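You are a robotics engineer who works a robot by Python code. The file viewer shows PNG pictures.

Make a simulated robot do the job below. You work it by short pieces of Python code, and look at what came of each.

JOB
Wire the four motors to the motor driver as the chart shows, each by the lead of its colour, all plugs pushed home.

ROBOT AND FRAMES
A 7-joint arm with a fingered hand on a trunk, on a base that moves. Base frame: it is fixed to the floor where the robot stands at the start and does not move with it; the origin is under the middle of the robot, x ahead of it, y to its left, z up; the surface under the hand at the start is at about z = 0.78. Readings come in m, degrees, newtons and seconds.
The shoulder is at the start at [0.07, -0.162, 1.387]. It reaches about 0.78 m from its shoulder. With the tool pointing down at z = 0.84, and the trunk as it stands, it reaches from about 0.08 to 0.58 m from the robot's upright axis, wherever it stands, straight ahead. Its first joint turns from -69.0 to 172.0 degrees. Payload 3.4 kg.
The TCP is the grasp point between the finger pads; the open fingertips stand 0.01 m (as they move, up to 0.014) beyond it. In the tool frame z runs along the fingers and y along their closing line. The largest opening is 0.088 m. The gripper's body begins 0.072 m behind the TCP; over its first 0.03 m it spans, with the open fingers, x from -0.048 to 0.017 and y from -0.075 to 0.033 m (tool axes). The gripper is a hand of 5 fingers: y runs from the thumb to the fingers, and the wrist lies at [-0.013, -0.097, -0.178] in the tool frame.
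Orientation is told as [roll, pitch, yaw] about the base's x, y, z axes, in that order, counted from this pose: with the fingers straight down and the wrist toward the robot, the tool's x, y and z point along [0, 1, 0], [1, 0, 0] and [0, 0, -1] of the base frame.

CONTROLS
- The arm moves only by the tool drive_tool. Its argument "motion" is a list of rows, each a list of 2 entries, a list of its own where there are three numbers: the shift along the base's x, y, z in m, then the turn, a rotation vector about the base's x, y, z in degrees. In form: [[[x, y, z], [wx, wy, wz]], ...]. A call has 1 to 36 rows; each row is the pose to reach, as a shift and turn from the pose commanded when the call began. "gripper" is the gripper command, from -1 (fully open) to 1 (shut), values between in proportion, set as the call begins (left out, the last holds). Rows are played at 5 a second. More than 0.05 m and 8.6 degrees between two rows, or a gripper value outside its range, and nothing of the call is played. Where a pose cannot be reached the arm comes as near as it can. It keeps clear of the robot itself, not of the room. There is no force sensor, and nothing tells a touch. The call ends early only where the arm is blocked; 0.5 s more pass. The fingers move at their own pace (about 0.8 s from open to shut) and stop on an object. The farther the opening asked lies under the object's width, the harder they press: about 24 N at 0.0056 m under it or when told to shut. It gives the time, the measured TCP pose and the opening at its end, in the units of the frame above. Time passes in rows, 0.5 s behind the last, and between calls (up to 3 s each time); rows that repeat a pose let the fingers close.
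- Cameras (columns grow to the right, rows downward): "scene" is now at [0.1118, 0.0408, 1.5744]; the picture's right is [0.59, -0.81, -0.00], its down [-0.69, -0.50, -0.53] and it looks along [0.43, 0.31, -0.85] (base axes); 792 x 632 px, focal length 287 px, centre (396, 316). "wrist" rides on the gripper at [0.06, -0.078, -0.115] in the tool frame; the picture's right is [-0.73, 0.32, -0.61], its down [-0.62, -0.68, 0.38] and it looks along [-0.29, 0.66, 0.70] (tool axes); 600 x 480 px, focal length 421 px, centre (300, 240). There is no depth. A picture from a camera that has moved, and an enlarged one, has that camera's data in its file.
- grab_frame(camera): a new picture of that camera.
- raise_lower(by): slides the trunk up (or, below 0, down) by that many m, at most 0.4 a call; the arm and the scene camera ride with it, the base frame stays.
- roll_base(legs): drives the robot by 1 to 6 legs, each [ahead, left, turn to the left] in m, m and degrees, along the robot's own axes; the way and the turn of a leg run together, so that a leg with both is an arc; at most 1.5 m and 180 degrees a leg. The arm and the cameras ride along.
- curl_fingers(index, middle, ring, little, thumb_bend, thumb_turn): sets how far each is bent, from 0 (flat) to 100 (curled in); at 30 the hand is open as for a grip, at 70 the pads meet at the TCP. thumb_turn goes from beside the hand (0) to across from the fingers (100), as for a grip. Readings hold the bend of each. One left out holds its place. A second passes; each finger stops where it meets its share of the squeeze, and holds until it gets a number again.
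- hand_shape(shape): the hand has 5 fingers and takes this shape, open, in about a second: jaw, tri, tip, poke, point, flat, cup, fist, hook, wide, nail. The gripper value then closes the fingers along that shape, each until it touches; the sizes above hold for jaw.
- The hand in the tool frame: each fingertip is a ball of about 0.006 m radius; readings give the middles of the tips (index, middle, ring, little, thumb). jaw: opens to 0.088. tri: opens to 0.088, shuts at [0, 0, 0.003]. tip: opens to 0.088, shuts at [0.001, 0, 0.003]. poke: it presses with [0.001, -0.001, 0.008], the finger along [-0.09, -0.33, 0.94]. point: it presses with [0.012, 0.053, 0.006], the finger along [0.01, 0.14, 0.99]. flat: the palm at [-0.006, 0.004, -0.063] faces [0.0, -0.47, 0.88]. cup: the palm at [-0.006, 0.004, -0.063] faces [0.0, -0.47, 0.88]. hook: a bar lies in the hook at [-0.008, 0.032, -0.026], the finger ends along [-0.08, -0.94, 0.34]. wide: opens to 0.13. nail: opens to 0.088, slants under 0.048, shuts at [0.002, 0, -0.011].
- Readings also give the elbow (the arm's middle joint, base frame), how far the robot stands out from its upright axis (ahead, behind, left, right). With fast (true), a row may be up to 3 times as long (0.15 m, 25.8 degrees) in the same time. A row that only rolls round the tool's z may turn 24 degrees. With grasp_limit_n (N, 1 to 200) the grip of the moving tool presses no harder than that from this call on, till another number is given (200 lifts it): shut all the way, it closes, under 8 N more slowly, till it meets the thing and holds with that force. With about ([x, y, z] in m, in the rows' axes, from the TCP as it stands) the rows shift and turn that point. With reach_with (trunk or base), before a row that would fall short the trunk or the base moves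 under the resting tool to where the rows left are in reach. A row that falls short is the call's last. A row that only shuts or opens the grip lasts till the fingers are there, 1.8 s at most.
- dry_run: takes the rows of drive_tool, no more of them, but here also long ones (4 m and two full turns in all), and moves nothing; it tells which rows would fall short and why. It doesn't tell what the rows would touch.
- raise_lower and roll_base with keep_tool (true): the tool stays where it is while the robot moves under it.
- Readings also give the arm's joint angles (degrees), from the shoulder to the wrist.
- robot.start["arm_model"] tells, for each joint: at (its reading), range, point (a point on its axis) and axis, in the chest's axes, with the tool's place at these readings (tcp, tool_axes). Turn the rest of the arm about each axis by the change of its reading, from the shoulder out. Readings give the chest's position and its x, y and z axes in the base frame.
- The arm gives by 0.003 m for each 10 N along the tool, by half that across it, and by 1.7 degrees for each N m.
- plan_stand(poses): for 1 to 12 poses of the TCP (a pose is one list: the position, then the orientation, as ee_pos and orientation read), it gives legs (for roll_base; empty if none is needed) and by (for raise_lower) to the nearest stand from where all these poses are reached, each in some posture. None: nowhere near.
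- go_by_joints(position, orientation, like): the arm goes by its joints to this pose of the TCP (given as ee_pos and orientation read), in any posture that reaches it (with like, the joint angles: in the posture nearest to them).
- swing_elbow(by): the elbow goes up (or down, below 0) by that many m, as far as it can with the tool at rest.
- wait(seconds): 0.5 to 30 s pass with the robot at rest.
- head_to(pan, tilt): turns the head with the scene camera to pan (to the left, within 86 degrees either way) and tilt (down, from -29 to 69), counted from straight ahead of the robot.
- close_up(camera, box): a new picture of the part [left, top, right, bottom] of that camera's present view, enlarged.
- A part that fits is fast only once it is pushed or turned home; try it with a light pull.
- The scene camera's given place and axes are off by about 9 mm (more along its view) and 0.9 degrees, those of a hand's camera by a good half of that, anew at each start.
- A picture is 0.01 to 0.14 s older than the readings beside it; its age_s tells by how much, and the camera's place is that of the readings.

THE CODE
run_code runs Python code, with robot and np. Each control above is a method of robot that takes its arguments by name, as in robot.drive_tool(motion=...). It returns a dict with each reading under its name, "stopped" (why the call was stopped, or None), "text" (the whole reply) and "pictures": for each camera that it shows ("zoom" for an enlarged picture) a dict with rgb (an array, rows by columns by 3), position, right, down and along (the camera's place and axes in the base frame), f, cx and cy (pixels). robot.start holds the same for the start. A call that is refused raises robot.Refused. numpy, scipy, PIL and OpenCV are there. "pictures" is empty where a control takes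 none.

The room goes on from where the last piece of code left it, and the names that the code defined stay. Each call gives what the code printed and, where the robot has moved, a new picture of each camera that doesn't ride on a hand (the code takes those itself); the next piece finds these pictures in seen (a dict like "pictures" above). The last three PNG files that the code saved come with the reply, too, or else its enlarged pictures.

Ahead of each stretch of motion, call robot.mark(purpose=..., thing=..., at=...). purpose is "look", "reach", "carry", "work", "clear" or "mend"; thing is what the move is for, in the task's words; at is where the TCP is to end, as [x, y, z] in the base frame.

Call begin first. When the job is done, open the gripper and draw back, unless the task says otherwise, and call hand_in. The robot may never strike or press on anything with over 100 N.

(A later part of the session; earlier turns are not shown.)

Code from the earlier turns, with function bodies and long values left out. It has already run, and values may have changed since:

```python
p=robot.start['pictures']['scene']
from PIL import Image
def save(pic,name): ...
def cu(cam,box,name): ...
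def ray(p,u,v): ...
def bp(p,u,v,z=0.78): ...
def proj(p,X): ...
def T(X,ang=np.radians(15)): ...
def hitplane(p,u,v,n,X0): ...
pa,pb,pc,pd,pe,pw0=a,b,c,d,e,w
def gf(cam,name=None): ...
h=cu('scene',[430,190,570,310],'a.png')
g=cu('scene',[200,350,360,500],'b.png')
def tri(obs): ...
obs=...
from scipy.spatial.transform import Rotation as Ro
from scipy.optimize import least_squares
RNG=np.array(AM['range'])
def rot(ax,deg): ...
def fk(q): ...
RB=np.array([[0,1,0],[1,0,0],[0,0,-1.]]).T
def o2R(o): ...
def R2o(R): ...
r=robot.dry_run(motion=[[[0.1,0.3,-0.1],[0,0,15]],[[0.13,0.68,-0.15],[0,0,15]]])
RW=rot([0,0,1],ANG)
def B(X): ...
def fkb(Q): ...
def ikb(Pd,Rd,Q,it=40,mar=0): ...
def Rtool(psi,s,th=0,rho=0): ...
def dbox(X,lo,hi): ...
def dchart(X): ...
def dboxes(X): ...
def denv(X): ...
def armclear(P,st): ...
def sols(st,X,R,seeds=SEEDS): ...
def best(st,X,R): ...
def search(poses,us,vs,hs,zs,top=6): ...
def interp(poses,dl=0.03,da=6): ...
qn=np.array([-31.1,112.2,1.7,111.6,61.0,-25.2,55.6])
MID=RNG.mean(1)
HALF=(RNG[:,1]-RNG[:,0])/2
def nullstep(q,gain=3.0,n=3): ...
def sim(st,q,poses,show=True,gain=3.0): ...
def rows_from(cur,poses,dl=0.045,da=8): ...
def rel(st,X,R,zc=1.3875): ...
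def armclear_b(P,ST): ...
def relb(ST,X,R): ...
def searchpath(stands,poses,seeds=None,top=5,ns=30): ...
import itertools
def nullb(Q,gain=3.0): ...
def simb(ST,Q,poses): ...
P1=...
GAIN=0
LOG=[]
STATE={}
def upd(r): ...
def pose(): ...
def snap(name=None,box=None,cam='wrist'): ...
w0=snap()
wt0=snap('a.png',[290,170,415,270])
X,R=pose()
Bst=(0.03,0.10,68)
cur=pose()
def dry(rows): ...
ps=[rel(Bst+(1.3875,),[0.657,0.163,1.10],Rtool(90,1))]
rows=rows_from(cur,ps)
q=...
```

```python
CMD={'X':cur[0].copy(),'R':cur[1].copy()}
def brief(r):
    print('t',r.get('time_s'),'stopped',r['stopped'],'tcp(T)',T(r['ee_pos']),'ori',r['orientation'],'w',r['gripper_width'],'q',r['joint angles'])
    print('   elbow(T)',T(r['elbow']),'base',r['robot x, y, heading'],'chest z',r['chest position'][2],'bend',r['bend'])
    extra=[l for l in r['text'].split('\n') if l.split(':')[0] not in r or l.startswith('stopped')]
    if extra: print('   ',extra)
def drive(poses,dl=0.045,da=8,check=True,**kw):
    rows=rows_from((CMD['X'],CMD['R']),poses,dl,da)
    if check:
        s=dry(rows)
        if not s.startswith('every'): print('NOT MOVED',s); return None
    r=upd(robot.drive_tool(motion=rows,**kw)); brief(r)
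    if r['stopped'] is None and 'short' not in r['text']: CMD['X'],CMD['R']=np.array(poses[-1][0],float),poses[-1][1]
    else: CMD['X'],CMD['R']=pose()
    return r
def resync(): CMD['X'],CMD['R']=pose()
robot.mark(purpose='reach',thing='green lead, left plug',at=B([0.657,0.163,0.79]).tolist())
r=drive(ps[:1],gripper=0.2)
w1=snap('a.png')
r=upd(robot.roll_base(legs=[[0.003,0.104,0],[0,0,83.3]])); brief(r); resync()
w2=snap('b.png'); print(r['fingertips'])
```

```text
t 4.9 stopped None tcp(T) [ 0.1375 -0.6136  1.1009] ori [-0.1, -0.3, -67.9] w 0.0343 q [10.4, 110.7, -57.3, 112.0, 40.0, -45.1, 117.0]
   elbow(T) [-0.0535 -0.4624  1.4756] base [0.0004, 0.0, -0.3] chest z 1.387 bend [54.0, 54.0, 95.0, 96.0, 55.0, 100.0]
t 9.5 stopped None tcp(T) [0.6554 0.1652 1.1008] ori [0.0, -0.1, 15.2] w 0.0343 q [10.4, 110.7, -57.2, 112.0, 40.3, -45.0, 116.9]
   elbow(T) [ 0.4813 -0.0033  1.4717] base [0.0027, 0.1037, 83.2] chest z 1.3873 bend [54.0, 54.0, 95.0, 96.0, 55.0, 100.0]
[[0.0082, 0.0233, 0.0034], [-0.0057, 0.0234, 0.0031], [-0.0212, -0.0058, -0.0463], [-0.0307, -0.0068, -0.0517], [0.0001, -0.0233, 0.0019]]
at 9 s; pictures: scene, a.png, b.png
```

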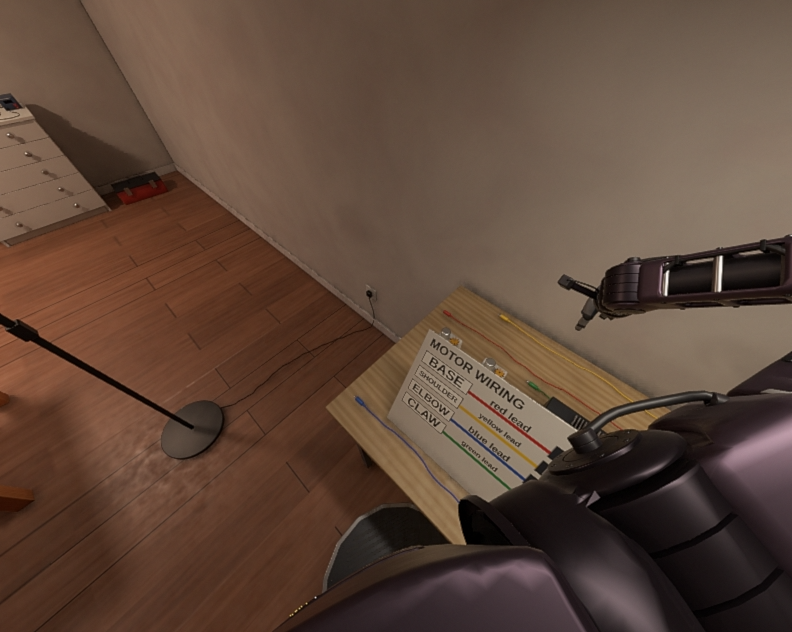

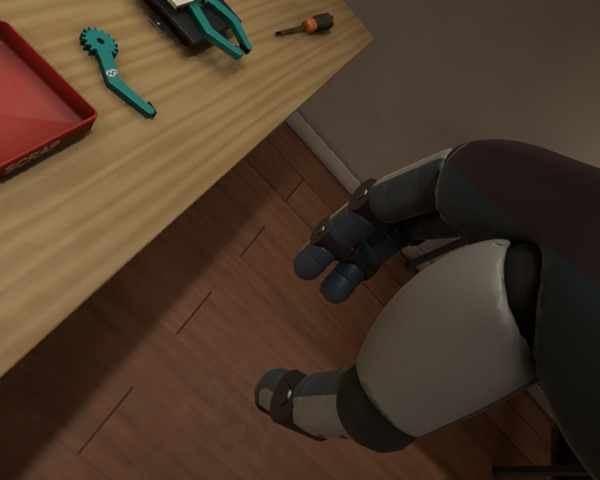

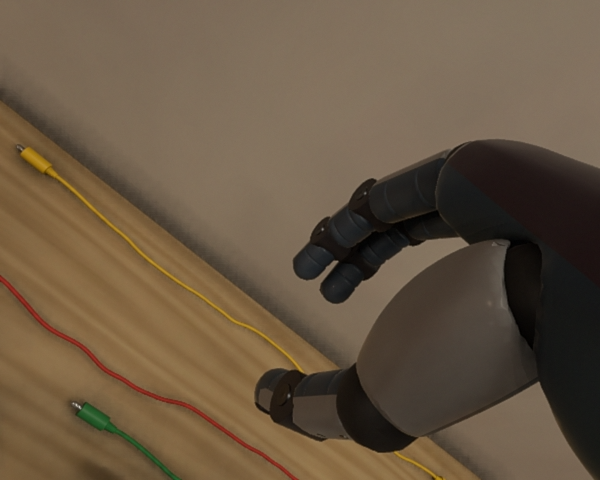

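```python
S2=snap(cam='scene')
gz2=snap('a.png',[45,375,145,455]); wt2=snap('b.png',[235,235,385,355+0]); wt3=snap(None,[230,350,330,430])
ch2=snap('c.png',[400,290,600,450],cam='scene')
```

```text
at 9 s; pictures: a.png, b.png, c.png
```

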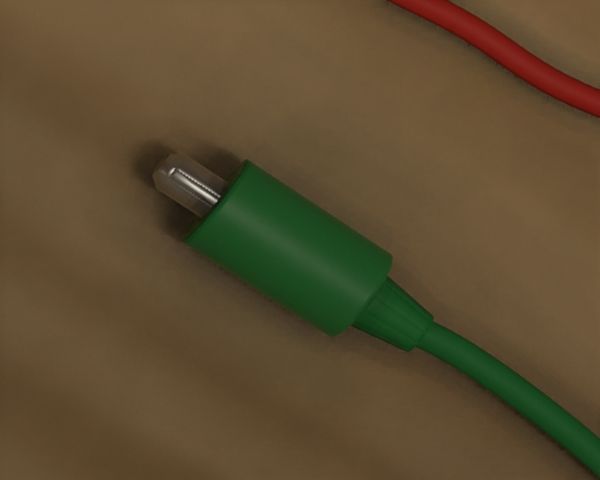

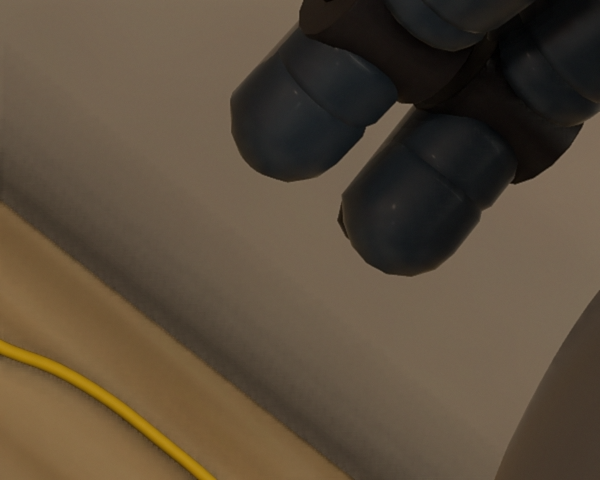

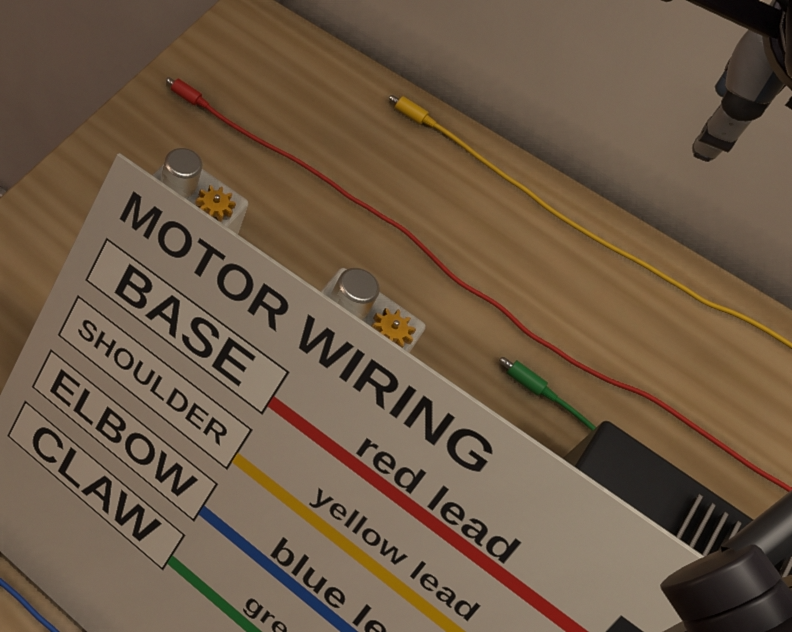

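```python
X,res=tri([(pa,132,132),(ch2,118,153)]); print('chart TL',T(X),res)
print('plug',T(bp(gz2,288,248,0.787)),T(bp(ch2,526,377,0.787)))
save(wt3,'c.png')
r=upd(robot.raise_lower(by=-0.107)); brief(r); resync()
w3=snap()
uv=proj(w3,bp(gz2,288,248,0.787)); gz3=snap('a.png',[uv[0]-60,uv[1]-48,uv[0]+60,uv[1]+48])
print('plug',uv)
r=drive([(B([0.657,0.163,0.89]),RW@Rtool(90,1))])
w4=snap('b.png')
```

```text
chart TL [0.4317 0.3997 1.0658] [0.0013514551800945375, 0.0013514551800945683]
plug [0.6563 0.1548 0.787 ] [0.6502 0.1541 0.787 ]
t 11.4 stopped None tcp(T) [0.6557 0.1638 0.9957] ori [0.1, -0.2, 15.2] w 0.0343 q [10.8, 110.6, -57.4, 112.0, 40.3, -45.1, 116.8]
   elbow(T) [ 0.4837 -0.0074  1.3665] base [0.0027, 0.1037, 83.2] chest z 1.2809 bend [54.0, 54.0, 95.0, 96.0, 55.0, 100.0]
plug [131.8674 401.4495]
t 13.1 stopped None tcp(T) [0.6559 0.1657 0.8886] ori [0.0, -0.2, 15.2] w 0.0343 q [9.2, 93.2, -61.5, 99.8, 26.5, -46.0, 122.5]
   elbow(T) [0.4973 0.0038 1.2754] base [0.0027, 0.1037, 83.2] chest z 1.2809 bend [54.0, 54.0, 95.0, 96.0, 55.0, 100.0]
at 13 s; pictures: scene, c.png, a.png, b.png
```

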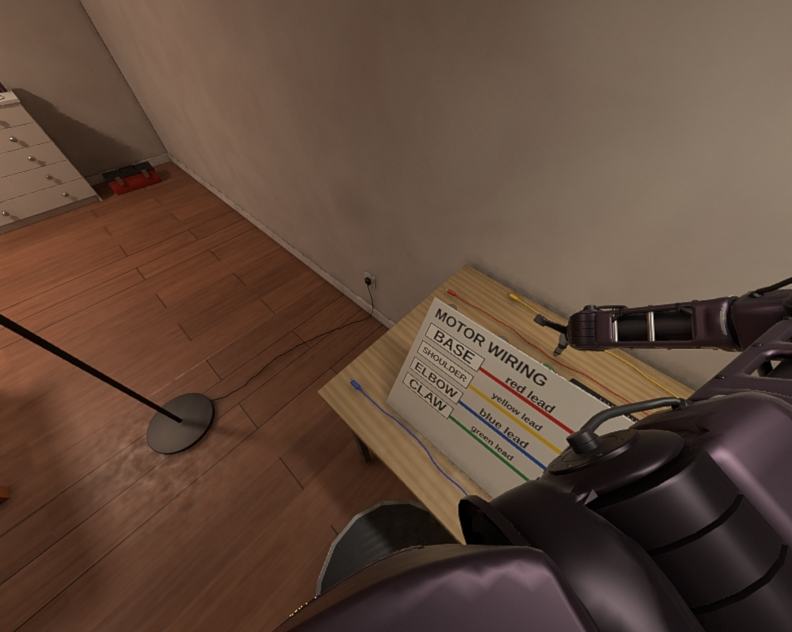

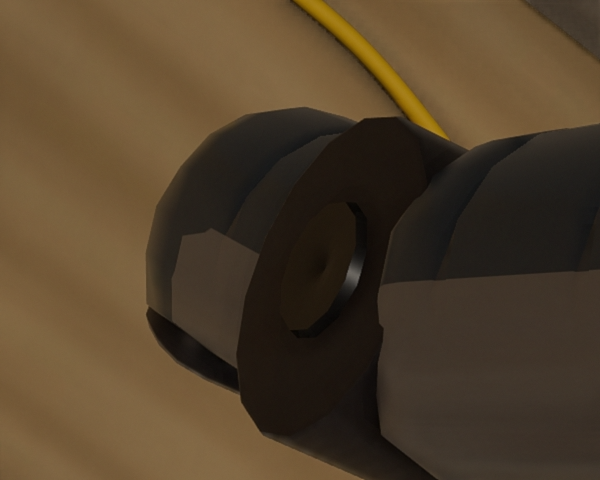

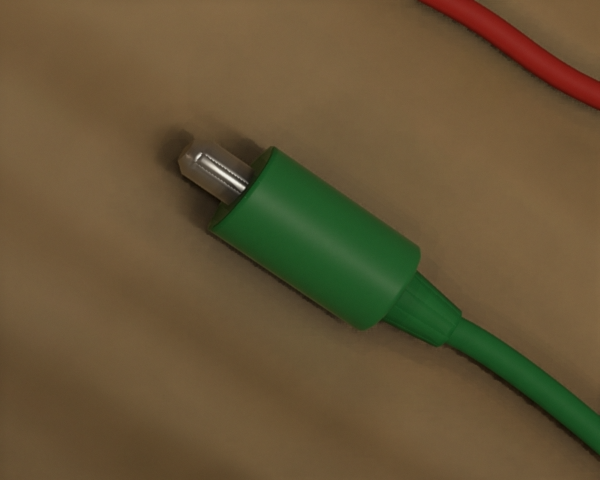

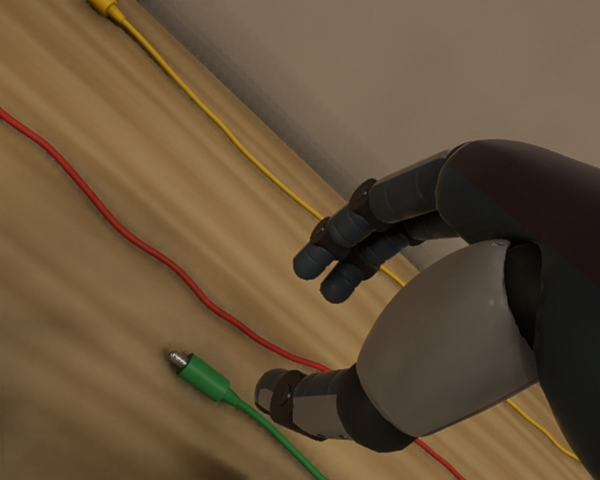

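```python
import cv2
from scipy.ndimage import map_coordinates, gaussian_filter
from PIL import ImageDraw
gz4=snap('a.png',[140,330,260,426])
def projn(p,X):
    X=np.atleast_2d(X)-np.array(p['position']); z=X@np.array(p['along'])
    return np.stack([p['cx']+p['f']*(X@np.array(p['right']))/z,p['cy']+p['f']*(X@np.array(p['down']))/z],-1)
def unit(v): v=np.array(v,float); return v/np.linalg.norm(v)
def axis_of(yaw,pit): return np.array([np.cos(yaw)*np.cos(pit),np.sin(yaw)*np.cos(pit),np.sin(pit)])
def plug_pts(p,F,a,D,parts=('side','front','rear','boot')):
    # F: middle of the body's front face; a: axis to the tip. returns 3D edge points and their 3D tangents
    C=np.array(p['position']); w_=(C-F)-((C-F)@a)*a; dist=np.linalg.norm(w_); e1=w_/dist; e2=np.cross(a,e1)
    pts=[];tan=[];lab=[]
    def side(s0,s1,r0,r1,n,name):
        for sg in (1,-1):
            for t in np.linspace(0,1,n):
                s=s0+(s1-s0)*t; r=r0+(r1-r0)*t; k=(r1-r0)/(s1-s0)
                cs=np.clip((r+k*((C-F)@a-s))/dist,-1,1); dirv=cs*e1+sg*np.sqrt(1-cs*cs)*e2
                pts.append(F+a*s+r*dirv); tan.append(a+k*dirv); lab.append(name)
    def arc(s,r,a0,a1,n,name):
        for t in np.radians(np.linspace(a0,a1,n)):
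            pts.append(F+a*s+r*(np.cos(t)*e1+np.sin(t)*e2)); tan.append(-np.sin(t)*e1+np.cos(t)*e2); lab.append(name)
    infront=(C-F)@a>0; behind=(C-F)@a<-D['Lb']
    if 'side' in parts: side(-0.0015,-D['Lb']+0.0015,D['rb'],D['rb'],24,'side')
    if 'front' in parts:
        if infront: arc(0,D['rb']-D['ch'],100,135,8,'front'); arc(0,D['rb']-D['ch'],225,260,8,'front')
        else: arc(-D['ch'],D['rb'],-75,75,16,'front')
    if 'rear' in parts:
        if not behind: arc(-D['Lb']+D['ch'],D['rb'],-80,-40,8,'rear'); arc(-D['Lb']+D['ch'],D['rb'],40,80,8,'rear')
        else: arc(-D['Lb'],D['rb']-D['ch'],100,125,6,'rear'); arc(-D['Lb'],D['rb']-D['ch'],235,260,6,'rear')
    if 'boot' in parts: side(-D['Lb']-0.004,-D['Lb']-0.009,D['r1'],D['r2'],6,'boot')
    if 'pin' in parts: side(0.001,D['Lp']-0.003,D['rp'],D['rp'],10,'pin')
    return np.array(pts),np.array(tan),lab
def feat(p,col):
    I=gaussian_filter(p['rgb'].astype(float),(1,1,0)); R_,G_,B_=I[...,0],I[...,1],I[...,2]; s=I.sum(2)+12
    if col=='green': return ((G_-R_)/s*200)[...,None]
    if col=='blue': return ((B_-R_)/s*200)[...,None]
    if col=='red': return ((R_-G_)/s*200)[...,None]
    if col=='yellow': return ((G_-B_)/s*200)[...,None]
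    return I
def edge_search(Fi,uv,nr,k):
    t=np.arange(-k,k+0.01,0.5); P=uv[:,None,:]+t[None,:,None]*nr[:,None,:]
    V=np.stack([map_coordinates(Fi[...,c],[P[...,1]-0.5,P[...,0]-0.5],order=1,mode='nearest') for c in range(Fi.shape[2])],-1)
    G=np.linalg.norm(np.gradient(V,axis=1),axis=2); i=np.clip((G*(1-0.3*(t/k)**2)).argmax(1),1,len(t)-2); j=np.arange(len(uv))
    dn=G[j,i-1]-2*G[j,i]+G[j,i+1]; off=np.where(dn<0,0.5*(G[j,i-1]-G[j,i+1])/np.minimum(dn,-1e-9),0)
    return t[i]+np.clip(off,-1,1)*0.5,G[j,i]
def normals(p,X,Tn):
    uv=projn(p,X); d=projn(p,X+1e-4*Tn)-uv; d/=np.linalg.norm(d,axis=1)[:,None]; return uv,np.stack([-d[:,1],d[:,0]],1)
def overlay(p,uvs,name,cols=('yellow','cyan','magenta')):
    im=Image.fromarray(p['rgb']).resize((p['rgb'].shape[1]*3//2,p['rgb'].shape[0]*3//2),Image.BICUBIC); dr=ImageDraw.Draw(im)
    for uv,cl in zip(uvs,cols):
        for u,v in np.array(uv)*1.5: dr.ellipse([u-1,v-1,u+1,v+1],fill=cl)
    im.save(name)
D=dict(rb=0.007,Lb=0.026,ch=0.0005,r1=0.0041,r2=0.003,rp=0.003,Lp=0.009)
def fit_edges(model,x0,feats,ks=(14,8,4,3),prior=None,thr=0.4,scale=None):
    # model(x) -> list of (picture, points, tangents)
    x=np.array(x0,float)
    for k in ks:
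        obs=[]
        for (p,X,Tn),Fi in zip(model(x),feats):
            uv,nr=normals(p,X,Tn); t,gm=edge_search(Fi,uv,nr,k); H,W_=Fi.shape[:2]
            ok=(gm>thr)&(uv[:,0]>3)&(uv[:,0]<W_-3)&(uv[:,1]>3)&(uv[:,1]<H-3); obs.append((uv+t[:,None]*nr,nr,ok))
        def res(x):
            r=[(((projn(p,X)-o)*nr).sum(1))[ok] for (p,X,Tn),(o,nr,ok) in zip(model(x),obs)]
            if prior: r.append(prior(x))
            return np.concatenate(r)
        s=least_squares(res,x,loss='cauchy',f_scale=max(0.7,k/5),x_scale=scale if scale is not None else 'jac'); x=s.x
    return x,obs,s
pics=[gz2,gz3,gz4]
F0,res=tri([(gz2,217,200),(gz3,244,188)]); print(T(F0),res)
ms=[]
for p in pics:
    def model(x):
        D2=dict(D,Lb=x[4]); return [(p,)+plug_pts(p,x[:3],axis_of(x[3],0),D2,('side','front','rear'))[:2]]
    F1=bp(gz3,244,188,0.787) if p is not gz2 else bp(gz2,217,200,0.787)
    x,obs,s=fit_edges(model,[*F1,np.radians(105),0.026],[feat(p,'green')],ks=(25,14,8,4,3))
    print(T(x[:3]),np.degrees(x[3]),x[4],'dist',np.linalg.norm(x[:3]-p['position']),np.median(abs(s.fun))); ms.append(x)
overlay(p,[projn(p,model(x)[0][1]),obs[0][0][obs[0][2]]],'b.png')
```

```text
[0.6532 0.1698 0.8064] [0.00013028628744409673, 0.00013028628744415395]
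[0.6652 0.1606 0.743 ] 102.70970179351201 0.028107936408706582 dist 0.48466721090361536 0.16269833089166383
[0.6663 0.1596 0.755 ] 102.5718702562861 0.027871940311010042 dist 0.3711828158738956 0.19579654175713773
Traceback (most recent call last):
  File "code21", line 77, in <module>
    x,obs,s=fit_edges(model,[*F1,np.radians(105),0.026],[feat(p,'green')],ks=(25,14,8,4,3))
            ~~~~~~~~~^^^^^^^^^^^^^^^^^^^^^^^^^^^^^^^^^^^^^^^^^^^^^^^^^^^^^^^^^^^^^^^^^^^^^^
  File "code21", line 68, in fit_edges
    s=least_squares(res,x,loss='cauchy',f_scale=max(0.7,k/5),x_scale=scale if scale is not None else 'jac'); x=s.x
  File "code21", line 65, in res
    r=[(((projn(p,X)-o)*nr).sum(1))[ok] for (p,X,Tn),(o,nr,ok) in zip(model(x),obs)]
          ~~~~~~~~~~^~
ValueError: operands could not be broadcast together with shapes (76,2) (80,2)
at 13 s; pictures: a.png
```

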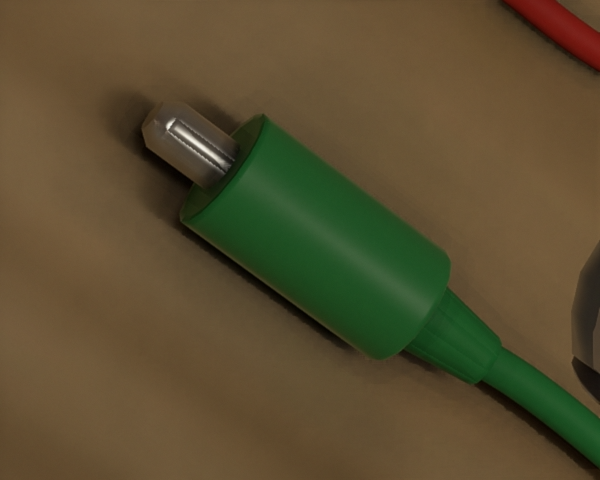

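```python
def plug_pts(p,F,a,D,parts=('side','front','rear','boot'),infront=True,behind=False):
    C=np.array(p['position']); w_=(C-F)-((C-F)@a)*a; dist=np.linalg.norm(w_); e1=w_/dist; e2=np.cross(a,e1)
    pts=[];tan=[];lab=[]
    def side(s0,s1,r0,r1,n,name):
        for sg in (1,-1):
            s=np.linspace(s0,s1,n)[:,None]; r=np.linspace(r0,r1,n)[:,None]; k=(r1-r0)/(s1-s0)
            cs=np.clip((r+k*((C-F)@a-s))/dist,-1,1); dv=cs*e1+sg*np.sqrt(1-cs*cs)*e2
            pts.append(F+a*s+r*dv); tan.append(a+k*dv); lab.extend([name+('+' if sg>0 else '-')]*n)
    def arc(s,r,a0,a1,n,name):
        t=np.radians(np.linspace(a0,a1,n))[:,None]
        pts.append(F+a*s+r*(np.cos(t)*e1+np.sin(t)*e2)); tan.append(-np.sin(t)*e1+np.cos(t)*e2); lab.extend([name]*n)
    if 'side' in parts: side(-0.0015,-D['Lb']+0.0025,D['rb'],D['rb'],24,'side')
    if 'front' in parts:
        if infront: arc(0,D['rb']-D['ch'],105,135,8,'front'); arc(0,D['rb']-D['ch'],225,255,8,'front')
        else: arc(-D['ch'],D['rb'],-70,70,16,'front')
    if 'rear' in parts:
        if not behind: arc(-D['Lb'],D['rb']-D['ch2'],-75,-45,8,'rear'); arc(-D['Lb'],D['rb']-D['ch2'],45,75,8,'rear')
        else: arc(-D['Lb'],D['rb']-D['ch2'],100,125,6,'rear'); arc(-D['Lb'],D['rb']-D['ch2'],235,260,6,'rear')
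    if 'boot' in parts: side(-D['Lb']-0.003,-D['Lb']-0.008,D['r1'],D['r2'],6,'boot')
    if 'pin' in parts: side(0.0015,D['Lp']-0.003,D['rp'],D['rp'],10,'pin')
    return np.vstack(pts),np.vstack(tan),np.array(lab)
D=dict(rb=0.0065,Lb=0.026,ch=0.0002,ch2=0.0006,r1=0.0038,r2=0.0028,rp=0.003,Lp=0.009)
ms=[]
for p,(u,v) in zip(pics,[(217,200),(244,188),(224,169)]):
    def model(x):
        D2=dict(D,Lb=x[4]); return [(p,)+plug_pts(p,x[:3],axis_of(x[3],0),D2,('side','front','rear'))[:2]]
    x,obs,s=fit_edges(model,[*bp(p,u,v,0.783),np.radians(102.6),0.026],[feat(p,'green')],ks=(14,8,4,3))
    print(T(x[:3]),np.degrees(x[3]),x[4],'dist',np.linalg.norm(x[:3]-p['position']),'camz',p['position'][2],np.median(abs(s.fun))); ms.append(x)
ms=np.array(ms); cz=np.array([p['position'][2] for p in pics]); k=np.polyfit(cz-ms[:,2],cz,1); print('scale, z of axis',k,'rb',k[0]*D['rb'],'Lb',k[0]*ms[:,4])
overlay(p,[projn(p,model(x)[0][1]),obs[0][0][obs[0][2]]],'b.png')
# fingertips
def circ(pts):
    pts=np.array(pts,float); s=least_squares(lambda x:np.linalg.norm(pts-x[:2],axis=1)-x[2],[*pts.mean(0),60]); return s.x
tips_obs=[(wt2,0,circ([(231,100),(231,125),(240,155),(262,176),(288,182),(318,176),(343,156)])),(wt2,1,circ([(343,200),(346,232),(358,256),(386,273),(410,276),(437,268),(459,245)])),
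 (wt3,4,circ([(147,300),(146,255),(156,200),(178,162),(210,133),(246,113),(303,107)])),(wt0,0,circ([(135,200),(123,240),(128,272),(147,297),(175,308),(200,309)])),(wt0,1,circ([(247,305),(235,345),(240,380),(262,404),(290,414),(320,410)]))]
for p,i,cc in tips_obs:
    Xw=p['tcp']+p['R']@p['tips'][i]; uv=projn(p,Xw)[0]; dz=(Xw-p['position'])@p['along']
    print(i,cc,uv,'err mm',(cc[:2]-uv)*dz/p['f']*1000,'r mm',cc[2]*dz/p['f']*1000)
for p in (w0,w1,w2,w3,w4): print(p['R'].T@(p['position']-p['tcp']),p['R'].T@p['along'],p['R'].T@p['right'])
```

```text
[0.6587 0.1653 0.7771] 102.7141822753223 0.025876005956688448 dist 0.4496682925604763 camz 1.2149 0.13949723280891652
[0.6597 0.1642 0.7805] 102.58548854179786 0.02570162404097777 dist 0.34450271341696714 camz 1.1089 0.12693632196896715
[0.6623 0.1652 0.7844] 102.66040140854588 0.027068728069816646 dist 0.24331371658992793 camz 1.0041 0.16460036234606085
scale, z of axis [0.9667 0.7916] rb 0.006283768246125787 Lb [0.025  0.0248 0.0262]
0 [291.8145 119.4844  62.7763] [259.2375 105.698 ] err mm [3.1835 1.3472] r mm 6.134591476606139
1 [405.0439 213.2554  62.9417] [362.3087 188.768 ] err mm [4.2738 2.4489] r mm 6.294551642721648
4 [297.6968 259.8937 154.1633] [263.4787 171.7612] err mm [1.8304 4.7144] r mm 8.246578945969192
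0 [189.3631 242.0952  67.9932] [157.5345 236.9638] err mm [2.8414 0.4581] r mm 6.06984374278366
1 [298.8682 348.0314  66.2297] [255.9678 333.1703] err mm [3.9561 1.3704] r mm 6.107350762087996
[ 0.0612 -0.0789 -0.1151] [-0.2907  0.6578  0.6947] [-0.7251  0.3222 -0.6085]
[ 0.0609 -0.0793 -0.1136] [-0.2881  0.6579  0.696 ] [-0.7268  0.3229 -0.6061]
[ 0.0606 -0.0794 -0.1142] [-0.2869  0.659   0.6953] [-0.726   0.3238 -0.6066]
[ 0.0613 -0.0801 -0.1134] [-0.2885  0.659   0.6947] [-0.7256  0.3229 -0.6076]
[ 0.0612 -0.0776 -0.1158] [-0.2885  0.6581  0.6955] [-0.7249  0.3244 -0.6077]
at 13 s; pictures: b.png
```

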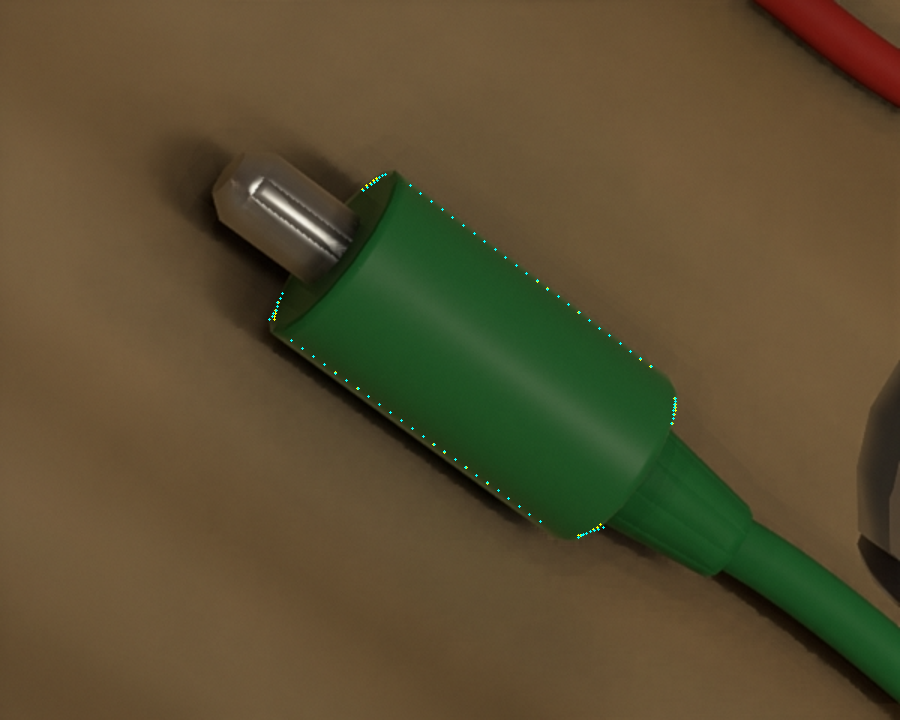

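```python
def featrgb(p): return np.log(gaussian_filter(p['rgb'].astype(float),(0.8,0.8,0))+12)*40
D['rb']=0.0065
ms2=[]
for p,x0 in zip(pics,ms):
    def model(x):
        D2=dict(D,Lb=x[4]); X,Tn,lab=plug_pts(p,x[:3],axis_of(x[3],0),D2,('side','front','rear')); return [(p,X,Tn)]
    x0=x0.copy(); x0[:3]=p['position']+(x0[:3]-p['position'])*0.98; x0[4]*=0.98
    x,obs,s=fit_edges(model,x0,[featrgb(p)],ks=(6,4,3))
    print(T(x[:3]),np.degrees(x[3]),x[4],'dist',np.linalg.norm(x[:3]-p['position']),'camz',p['position'][2],np.median(abs(s.fun))); ms2.append(x)
    overlay(p,[projn(p,model(x)[0][1]),obs[0][0][obs[0][2]]],'abc'[len(ms2)-1]+'.png')
ms2=np.array(ms2); k=np.polyfit(cz-ms2[:,2],cz,1); print('scale, z of axis',k,'rb',k[0]*D['rb'],'Lb',k[0]*ms2[:,4])
```

```text
[0.6581 0.1657 0.7804] 102.69315584720715 0.02565269190189027 dist 0.4462459396523617 camz 1.2149 0.14627945456465008
[0.6573 0.1658 0.7895] 102.68325038558179 0.02485024456955673 dist 0.3350271696426713 camz 1.1089 0.10300376727395061
[0.6593 0.1672 0.7916] 102.79003897661502 0.02600729695976127 dist 0.23526830995352335 camz 1.0041 0.21017041220131588
scale, z of axis [0.9496 0.8034] rb 0.006172339870504255 Lb [0.0244 0.0236 0.0247]
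at 13 s; pictures: a.png, b.png, c.png
```

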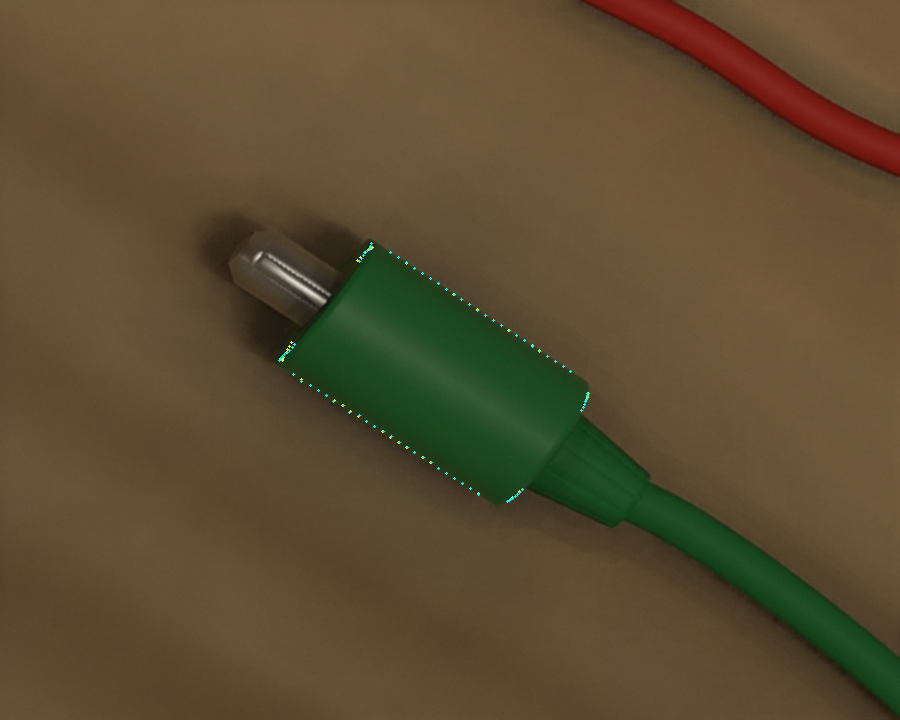

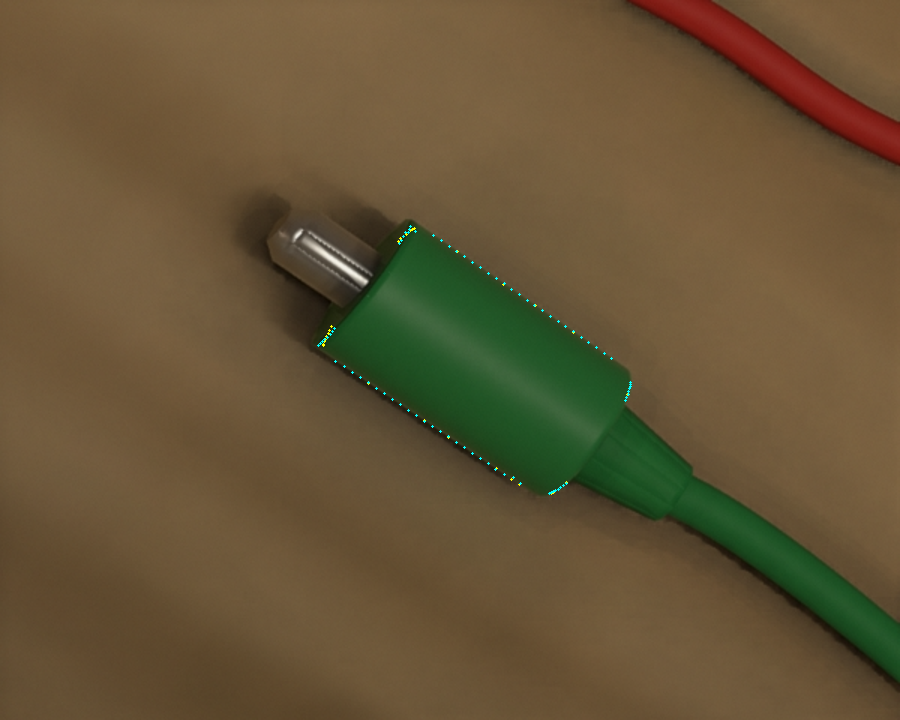

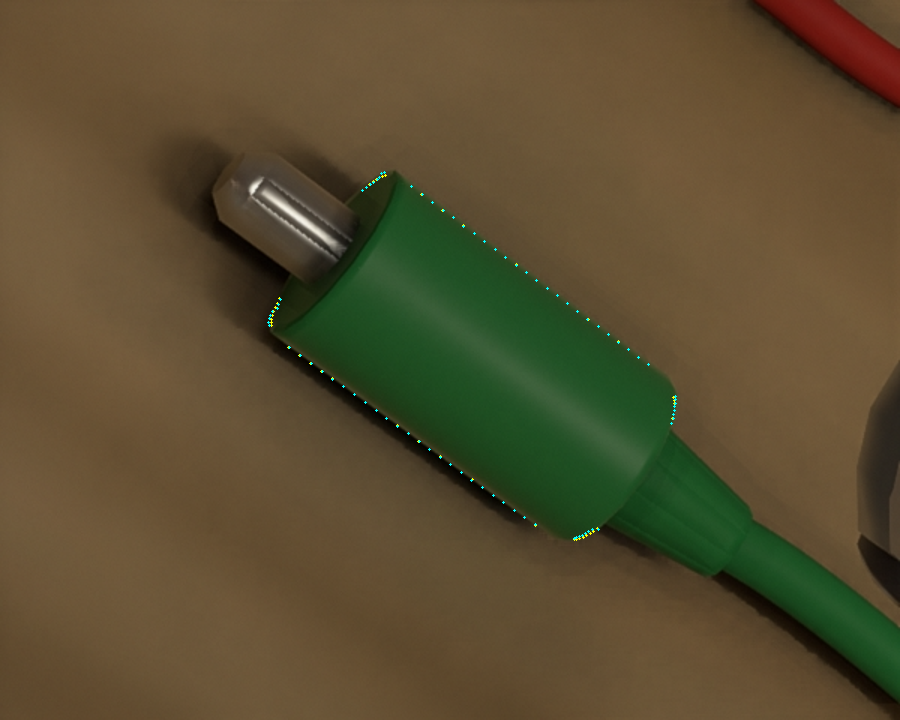

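```python
def shifted(p,Xw,uv):
    q=dict(p); d=np.array(uv)-projn(p,Xw)[0]; q['cx']=p['cx']+d[0]; q['cy']=p['cy']+d[1]; return q
X0,R0=w0['tcp'],w0['R']; tipw=X0+R0@w0['tips'][0]
hs=shifted(h,tipw,(149,404)); ws=shifted(wt0,tipw,(189,242)); w0s=shifted(w0,tipw,(329.4,220.4))
print('thumb tip in h',projn(hs,X0+R0@w0['tips'][4]),'middle',projn(hs,X0+R0@w0['tips'][1]),'cam',projn(hs,w0['position']))
Image.fromarray(h['rgb'][270:600,110:400]).resize((870,990),Image.BICUBIC).save('a.png')
for n,o in dict(DIP=[(hs,148,391),(ws,228,160)],PIP=[(hs,160,359),(ws,383,80)],thIP=[(hs,293,522),(w0s,264,443)]).items():
    X,res=tri(o); print(n,R0.T@(X-X0),res)
```

```text
thumb tip in h [[303.4192 553.684 ]] middle [[174.6122 396.0829]] cam [[284.3006 425.0268]]
DIP [ 0.0138  0.0434 -0.0134] [0.00018665151060313556, 0.0001866515106031995]
PIP [ 0.0128  0.0415 -0.0312] [9.889474137940739e-05, 9.889474137924511e-05]
thIP [ 0.0092 -0.0488 -0.0204] [5.905116648408488e-05, 5.905116648399181e-05]
at 13 s; pictures: a.png
```

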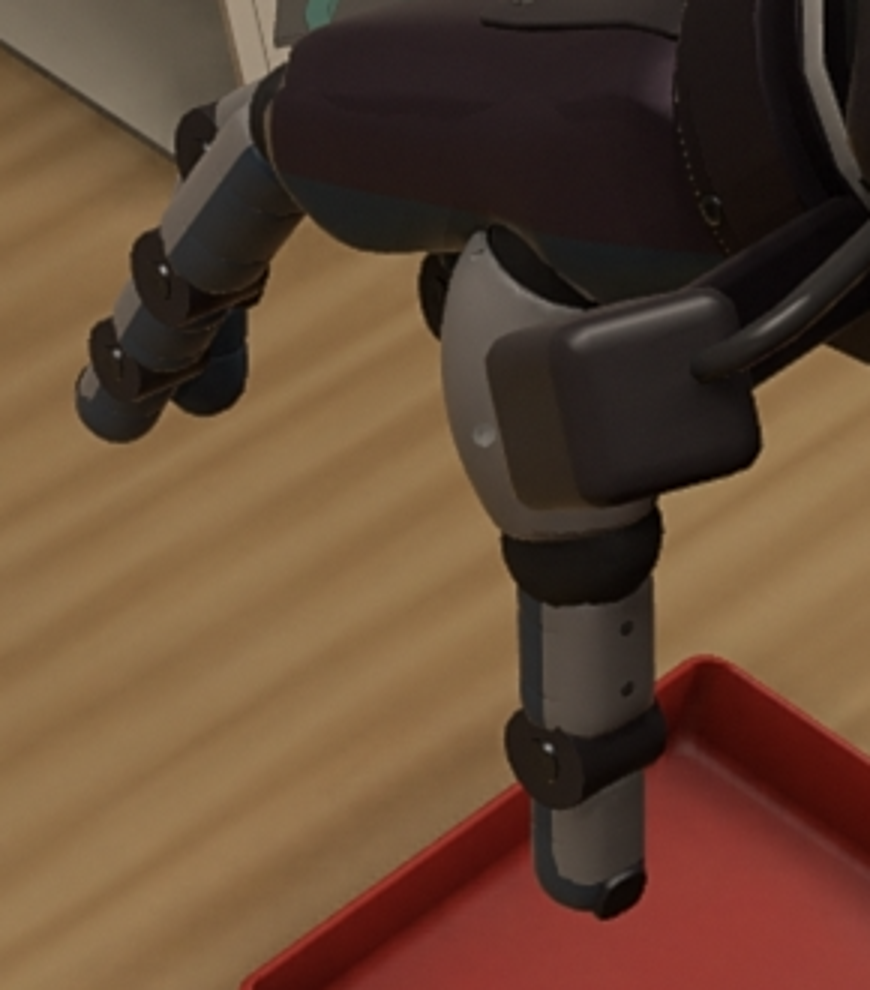

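```python
def mount():
    ps=[p for p in LOG if p['cam']=='wrist']; u_={}
    for p in ps: u_[tuple(p['position'])]=p
    ps=list(u_.values())
    t=np.mean([p['R'].T@(p['position']-p['tcp']) for p in ps],0)
    Rm=Ro.from_matrix([p['R'].T@np.stack([p['right'],p['down'],p['along']],1) for p in ps]).mean().as_matrix()
    return t,Rm
MT,MR=mount(); HE=dict(t=np.array([0.0033,-0.0001,0.0015]),r=np.zeros(3))
def toolpose(p):
    Rc=Ro.from_matrix(np.stack([p['right'],p['down'],p['along']],1)).as_matrix()
    R=Ro.from_matrix([Rc@MR.T,p['R']]).mean().as_matrix()
    return 0.5*(p['tcp']+p['position']-R@MT),R
def cam_at(p,X,R,he=None):
    he=he or HE; q=dict(p); Rc=R@Ro.from_rotvec(he['r']).as_matrix()@MR
    q['position']=X+R@(MT+he['t']); q['right'],q['down'],q['along']=Rc.T; return q
def fix(p,he=None): return cam_at(p,*toolpose(p),he)
def intool(p,he=None): return cam_at(p,np.zeros(3),np.eye(3),he)
def fitplug_table(p,col,F0,yaw,z=None,name=None,ks=(25,14,8,4),infront=True,behind=False,parts=('side','front','rear')):
    def model(x):
        F=np.array([x[0],x[1],z if z is not None else x[3]]); return [(p,)+plug_pts(p,F,axis_of(x[2],0),D,parts,infront,behind)[:2]]
    x0=[F0[0],F0[1],np.radians(yaw)]+([] if z is not None else [F0[2]])
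    x,obs,s=fit_edges(model,x0,[feat(p,col)],ks=ks); x,obs,s=fit_edges(model,x,[featrgb(p)],ks=(5,3))
    if name: overlay(p,[projn(p,model(x)[0][1]),obs[0][0][obs[0][2]]],name)
    return np.array([x[0],x[1],z if z is not None else x[3]]),np.degrees(x[2]),np.median(abs(s.fun))
p=fix(gz4); F,yw,e=fitplug_table(p,'green',bp(p,224,169,0.7865),102.7,z=0.7865); print(T(F),yw,e)
Rg=rot([0,0,1],yw-90)@RB; G=F-0.017*axis_of(np.radians(yw),0); G[2]=0.803
r=drive([(G,Rg)])
w5=snap('a.png'); gz5=snap('b.png',[220,255,370,375])
p=fix(gz5); uv=projn(p,F)[0]; print(uv)
```

```text
[0.6595 0.1696 0.7865] 102.7216044485144 1.123728061979599
t 13.9 stopped None tcp(T) [0.6552 0.1532 0.8025] ori [0.1, 0.1, 12.9] w 0.0343 q [7.0, 79.0, -62.6, 84.0, 19.6, -42.7, 125.6]
   elbow(T) [0.4914 0.0167 1.197 ] base [0.0027, 0.1037, 83.2] chest z 1.2809 bend [54.0, 54.0, 95.0, 96.0, 55.0, 100.0]
[145.0338 192.3222]
at 14 s; pictures: scene, a.png, b.png
```

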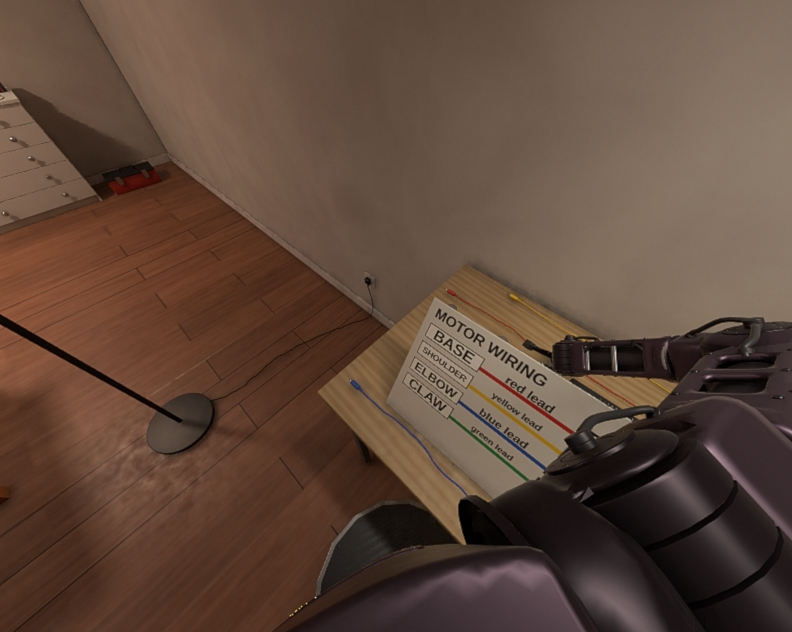

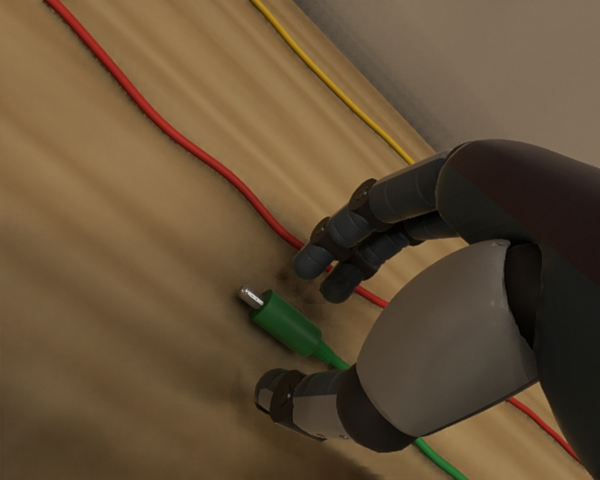

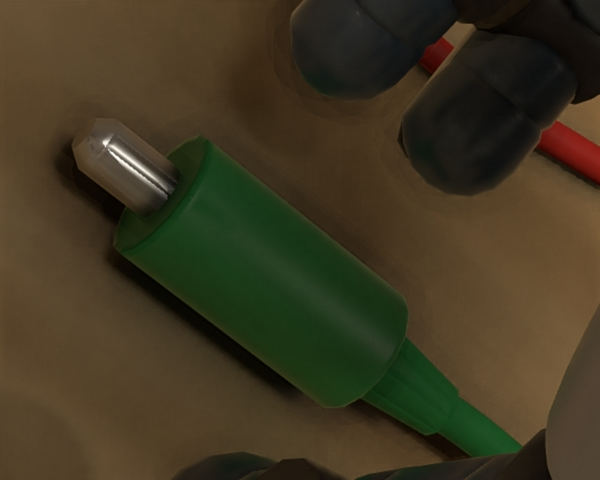

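```python
r=robot.grab_frame(camera='wrist'); print(r.keys()); print(r['text'])
w5b=r['pictures']['wrist']; print(T(w5['position']),T(w5b['position']),T(gz5['position']))
gz5b=snap('b.png',[220,255,370,375]); print(T(gz5b['position']))
print('cmd',T(CMD['X']),'tool est',T(toolpose(gz5)[0]),T(toolpose(gz5b)[0]))
for pp in (gz5,gz5b):
    p=fix(pp); F5,yw5,e=fitplug_table(p,'green',bp(p,160,192,0.7865),102.7,name='a.png'); print(T(F5),yw5,e)
for pp,uv in [(gz2,(217,200)),(gz3,(244,188)),(gz4,(224,169)),(gz5,(160,192))]:
    p=fix(pp); print(T(toolpose(pp)[0]),T(bp(p,*uv,0.7865)),T(bp(p,*uv,0.7895)))
```

```text
dict_keys(['stopped', 'text', 'taken', 'pictures'])
taken
[0.5797 0.2179 0.9162] [0.5797 0.2179 0.9162] [0.5797 0.2179 0.9162]
[0.5797 0.2179 0.9162]
cmd [0.6589 0.1526 0.803 ] tool est [0.6558 0.1536 0.8021] [0.6558 0.1536 0.8021]
[0.658  0.1696 0.7904] 102.61461424820025 0.2686641245402549
[0.658  0.1696 0.7904] 102.59377447721515 0.2783854574772384
[0.6552 0.165  1.1007] [0.6568 0.1705 0.7865] [0.6562 0.1709 0.7895]
[0.6552 0.1639 0.9952] [0.6583 0.1694 0.7865] [0.6575 0.1699 0.7895]
[0.6567 0.1657 0.8893] [0.6597 0.1695 0.7865] [0.6585 0.1703 0.7895]
[0.6558 0.1536 0.8021] [0.6605 0.1682 0.7865] [0.6586 0.1694 0.7895]
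at 14 s; pictures: b.png, a.png
```

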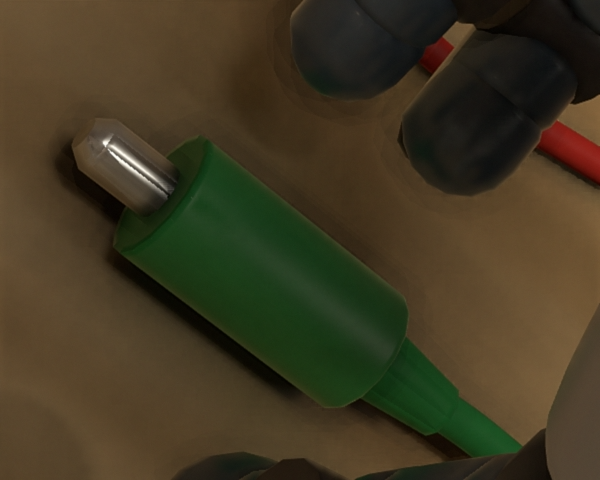

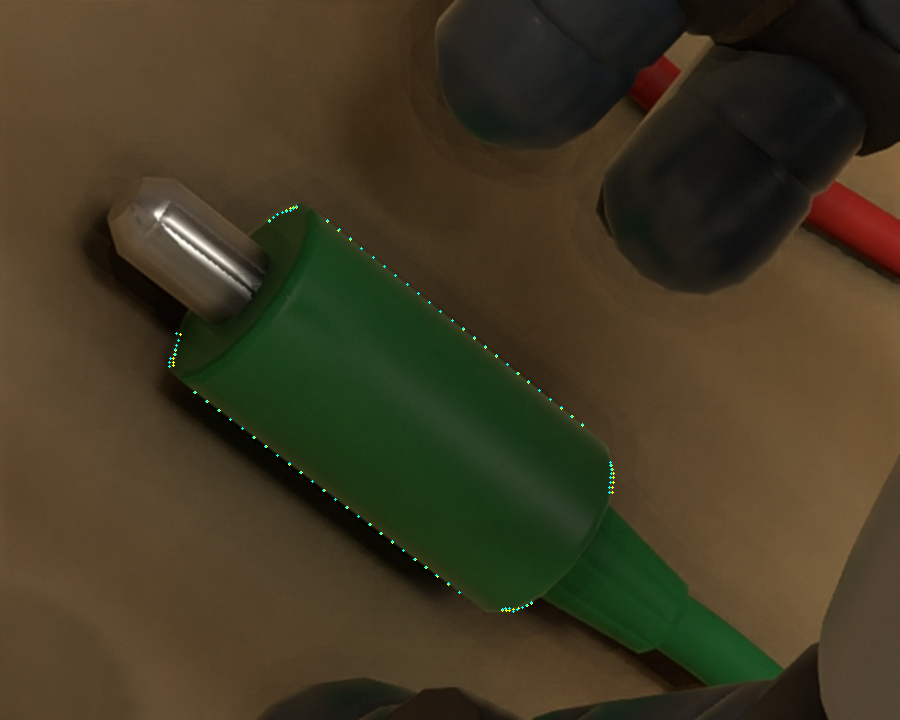

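```python
def nudge(dT,drot=None,dl=0.01,**kw):
    X=CMD['X']+B(dT); R=CMD['R'] if drot is None else Ro.from_rotvec(np.radians(B(drot))).as_matrix()@CMD['R']
    return drive([(X,R)],dl=dl,check=False,**kw)
r=nudge([0.003,-0.002,-0.0125],dl=0.007)
print(r['fingertips'])
gz6=snap('b.png',[220,235,385,367])
p=intool(gz6)
def fitplug_tool(pp,col,F0,a0,name=None,ks=(25,14,8,4),infront=True,behind=False,parts=('side','front','rear'),prior=None,keep=None):
    p=intool(pp); a0=unit(a0); b1=unit(np.cross(a0,[0,0,1])); b2=np.cross(a0,b1)
    def ax(x): return unit(a0+x[3]*b1+x[4]*b2)
    def model(x):
        X,Tn,lab=plug_pts(p,x[:3],ax(x),D,parts,infront,behind)
        if keep is not None: m=keep(lab); X,Tn=X[m],Tn[m]
        return [(p,X,Tn)]
    pr=(lambda x:prior(x[:3],ax(x))) if prior else None
    x,obs,s=fit_edges(model,[*F0,0,0],[feat(p,col)],ks=ks,prior=pr); x,obs,s=fit_edges(model,x,[featrgb(p)],ks=(5,3),prior=pr)
    if name: overlay(p,[projn(p,model(x)[0][1]),obs[0][0][obs[0][2]]],name)
    return x[:3],ax(x),np.median(abs(s.fun))
Xt,Rt=toolpose(gz6); print('tool',T(Xt),'cmd',T(CMD['X']))
print(fitplug_tool(gz6,'green',Rt.T@(F5-Xt),[1,0,0],'a.png',prior=lambda F,a:np.array([a[2]*300])))
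print(fitplug_tool(gz5,'green',toolpose(gz5)[1].T@(F5-toolpose(gz5)[0]),[1,0,0],prior=lambda F,a:np.array([a[2]*300])))
```

```text
t 14.8 stopped None tcp(T) [0.6601 0.1531 0.7897] ori [0.2, 0.0, 12.8] w 0.0344 q [7.1, 76.7, -62.6, 80.1, 19.1, -41.0, 124.8]
   elbow(T) [0.4924 0.0177 1.1896] base [0.0027, 0.1037, 83.2] chest z 1.2809 bend [54.0, 54.0, 95.0, 96.0, 55.0, 100.0]
[[0.0082, 0.0233, 0.0034], [-0.0057, 0.0234, 0.0031], [-0.0212, -0.0058, -0.0463], [-0.0307, -0.0068, -0.0517], [0.0001, -0.0233, 0.0019]]
tool [0.6605 0.1528 0.7899] cmd [0.6619 0.1506 0.7905]
(array([ 0.0172, -0.0024, -0.0005]), array([ 1.    ,  0.0025, -0.0006]), np.float64(0.2466365873119869))
(array([0.016 , 0.0016, 0.0116]), array([ 1.    ,  0.0032, -0.0016]), np.float64(0.2714229710204962))
at 15 s; pictures: scene, b.png, a.png
```

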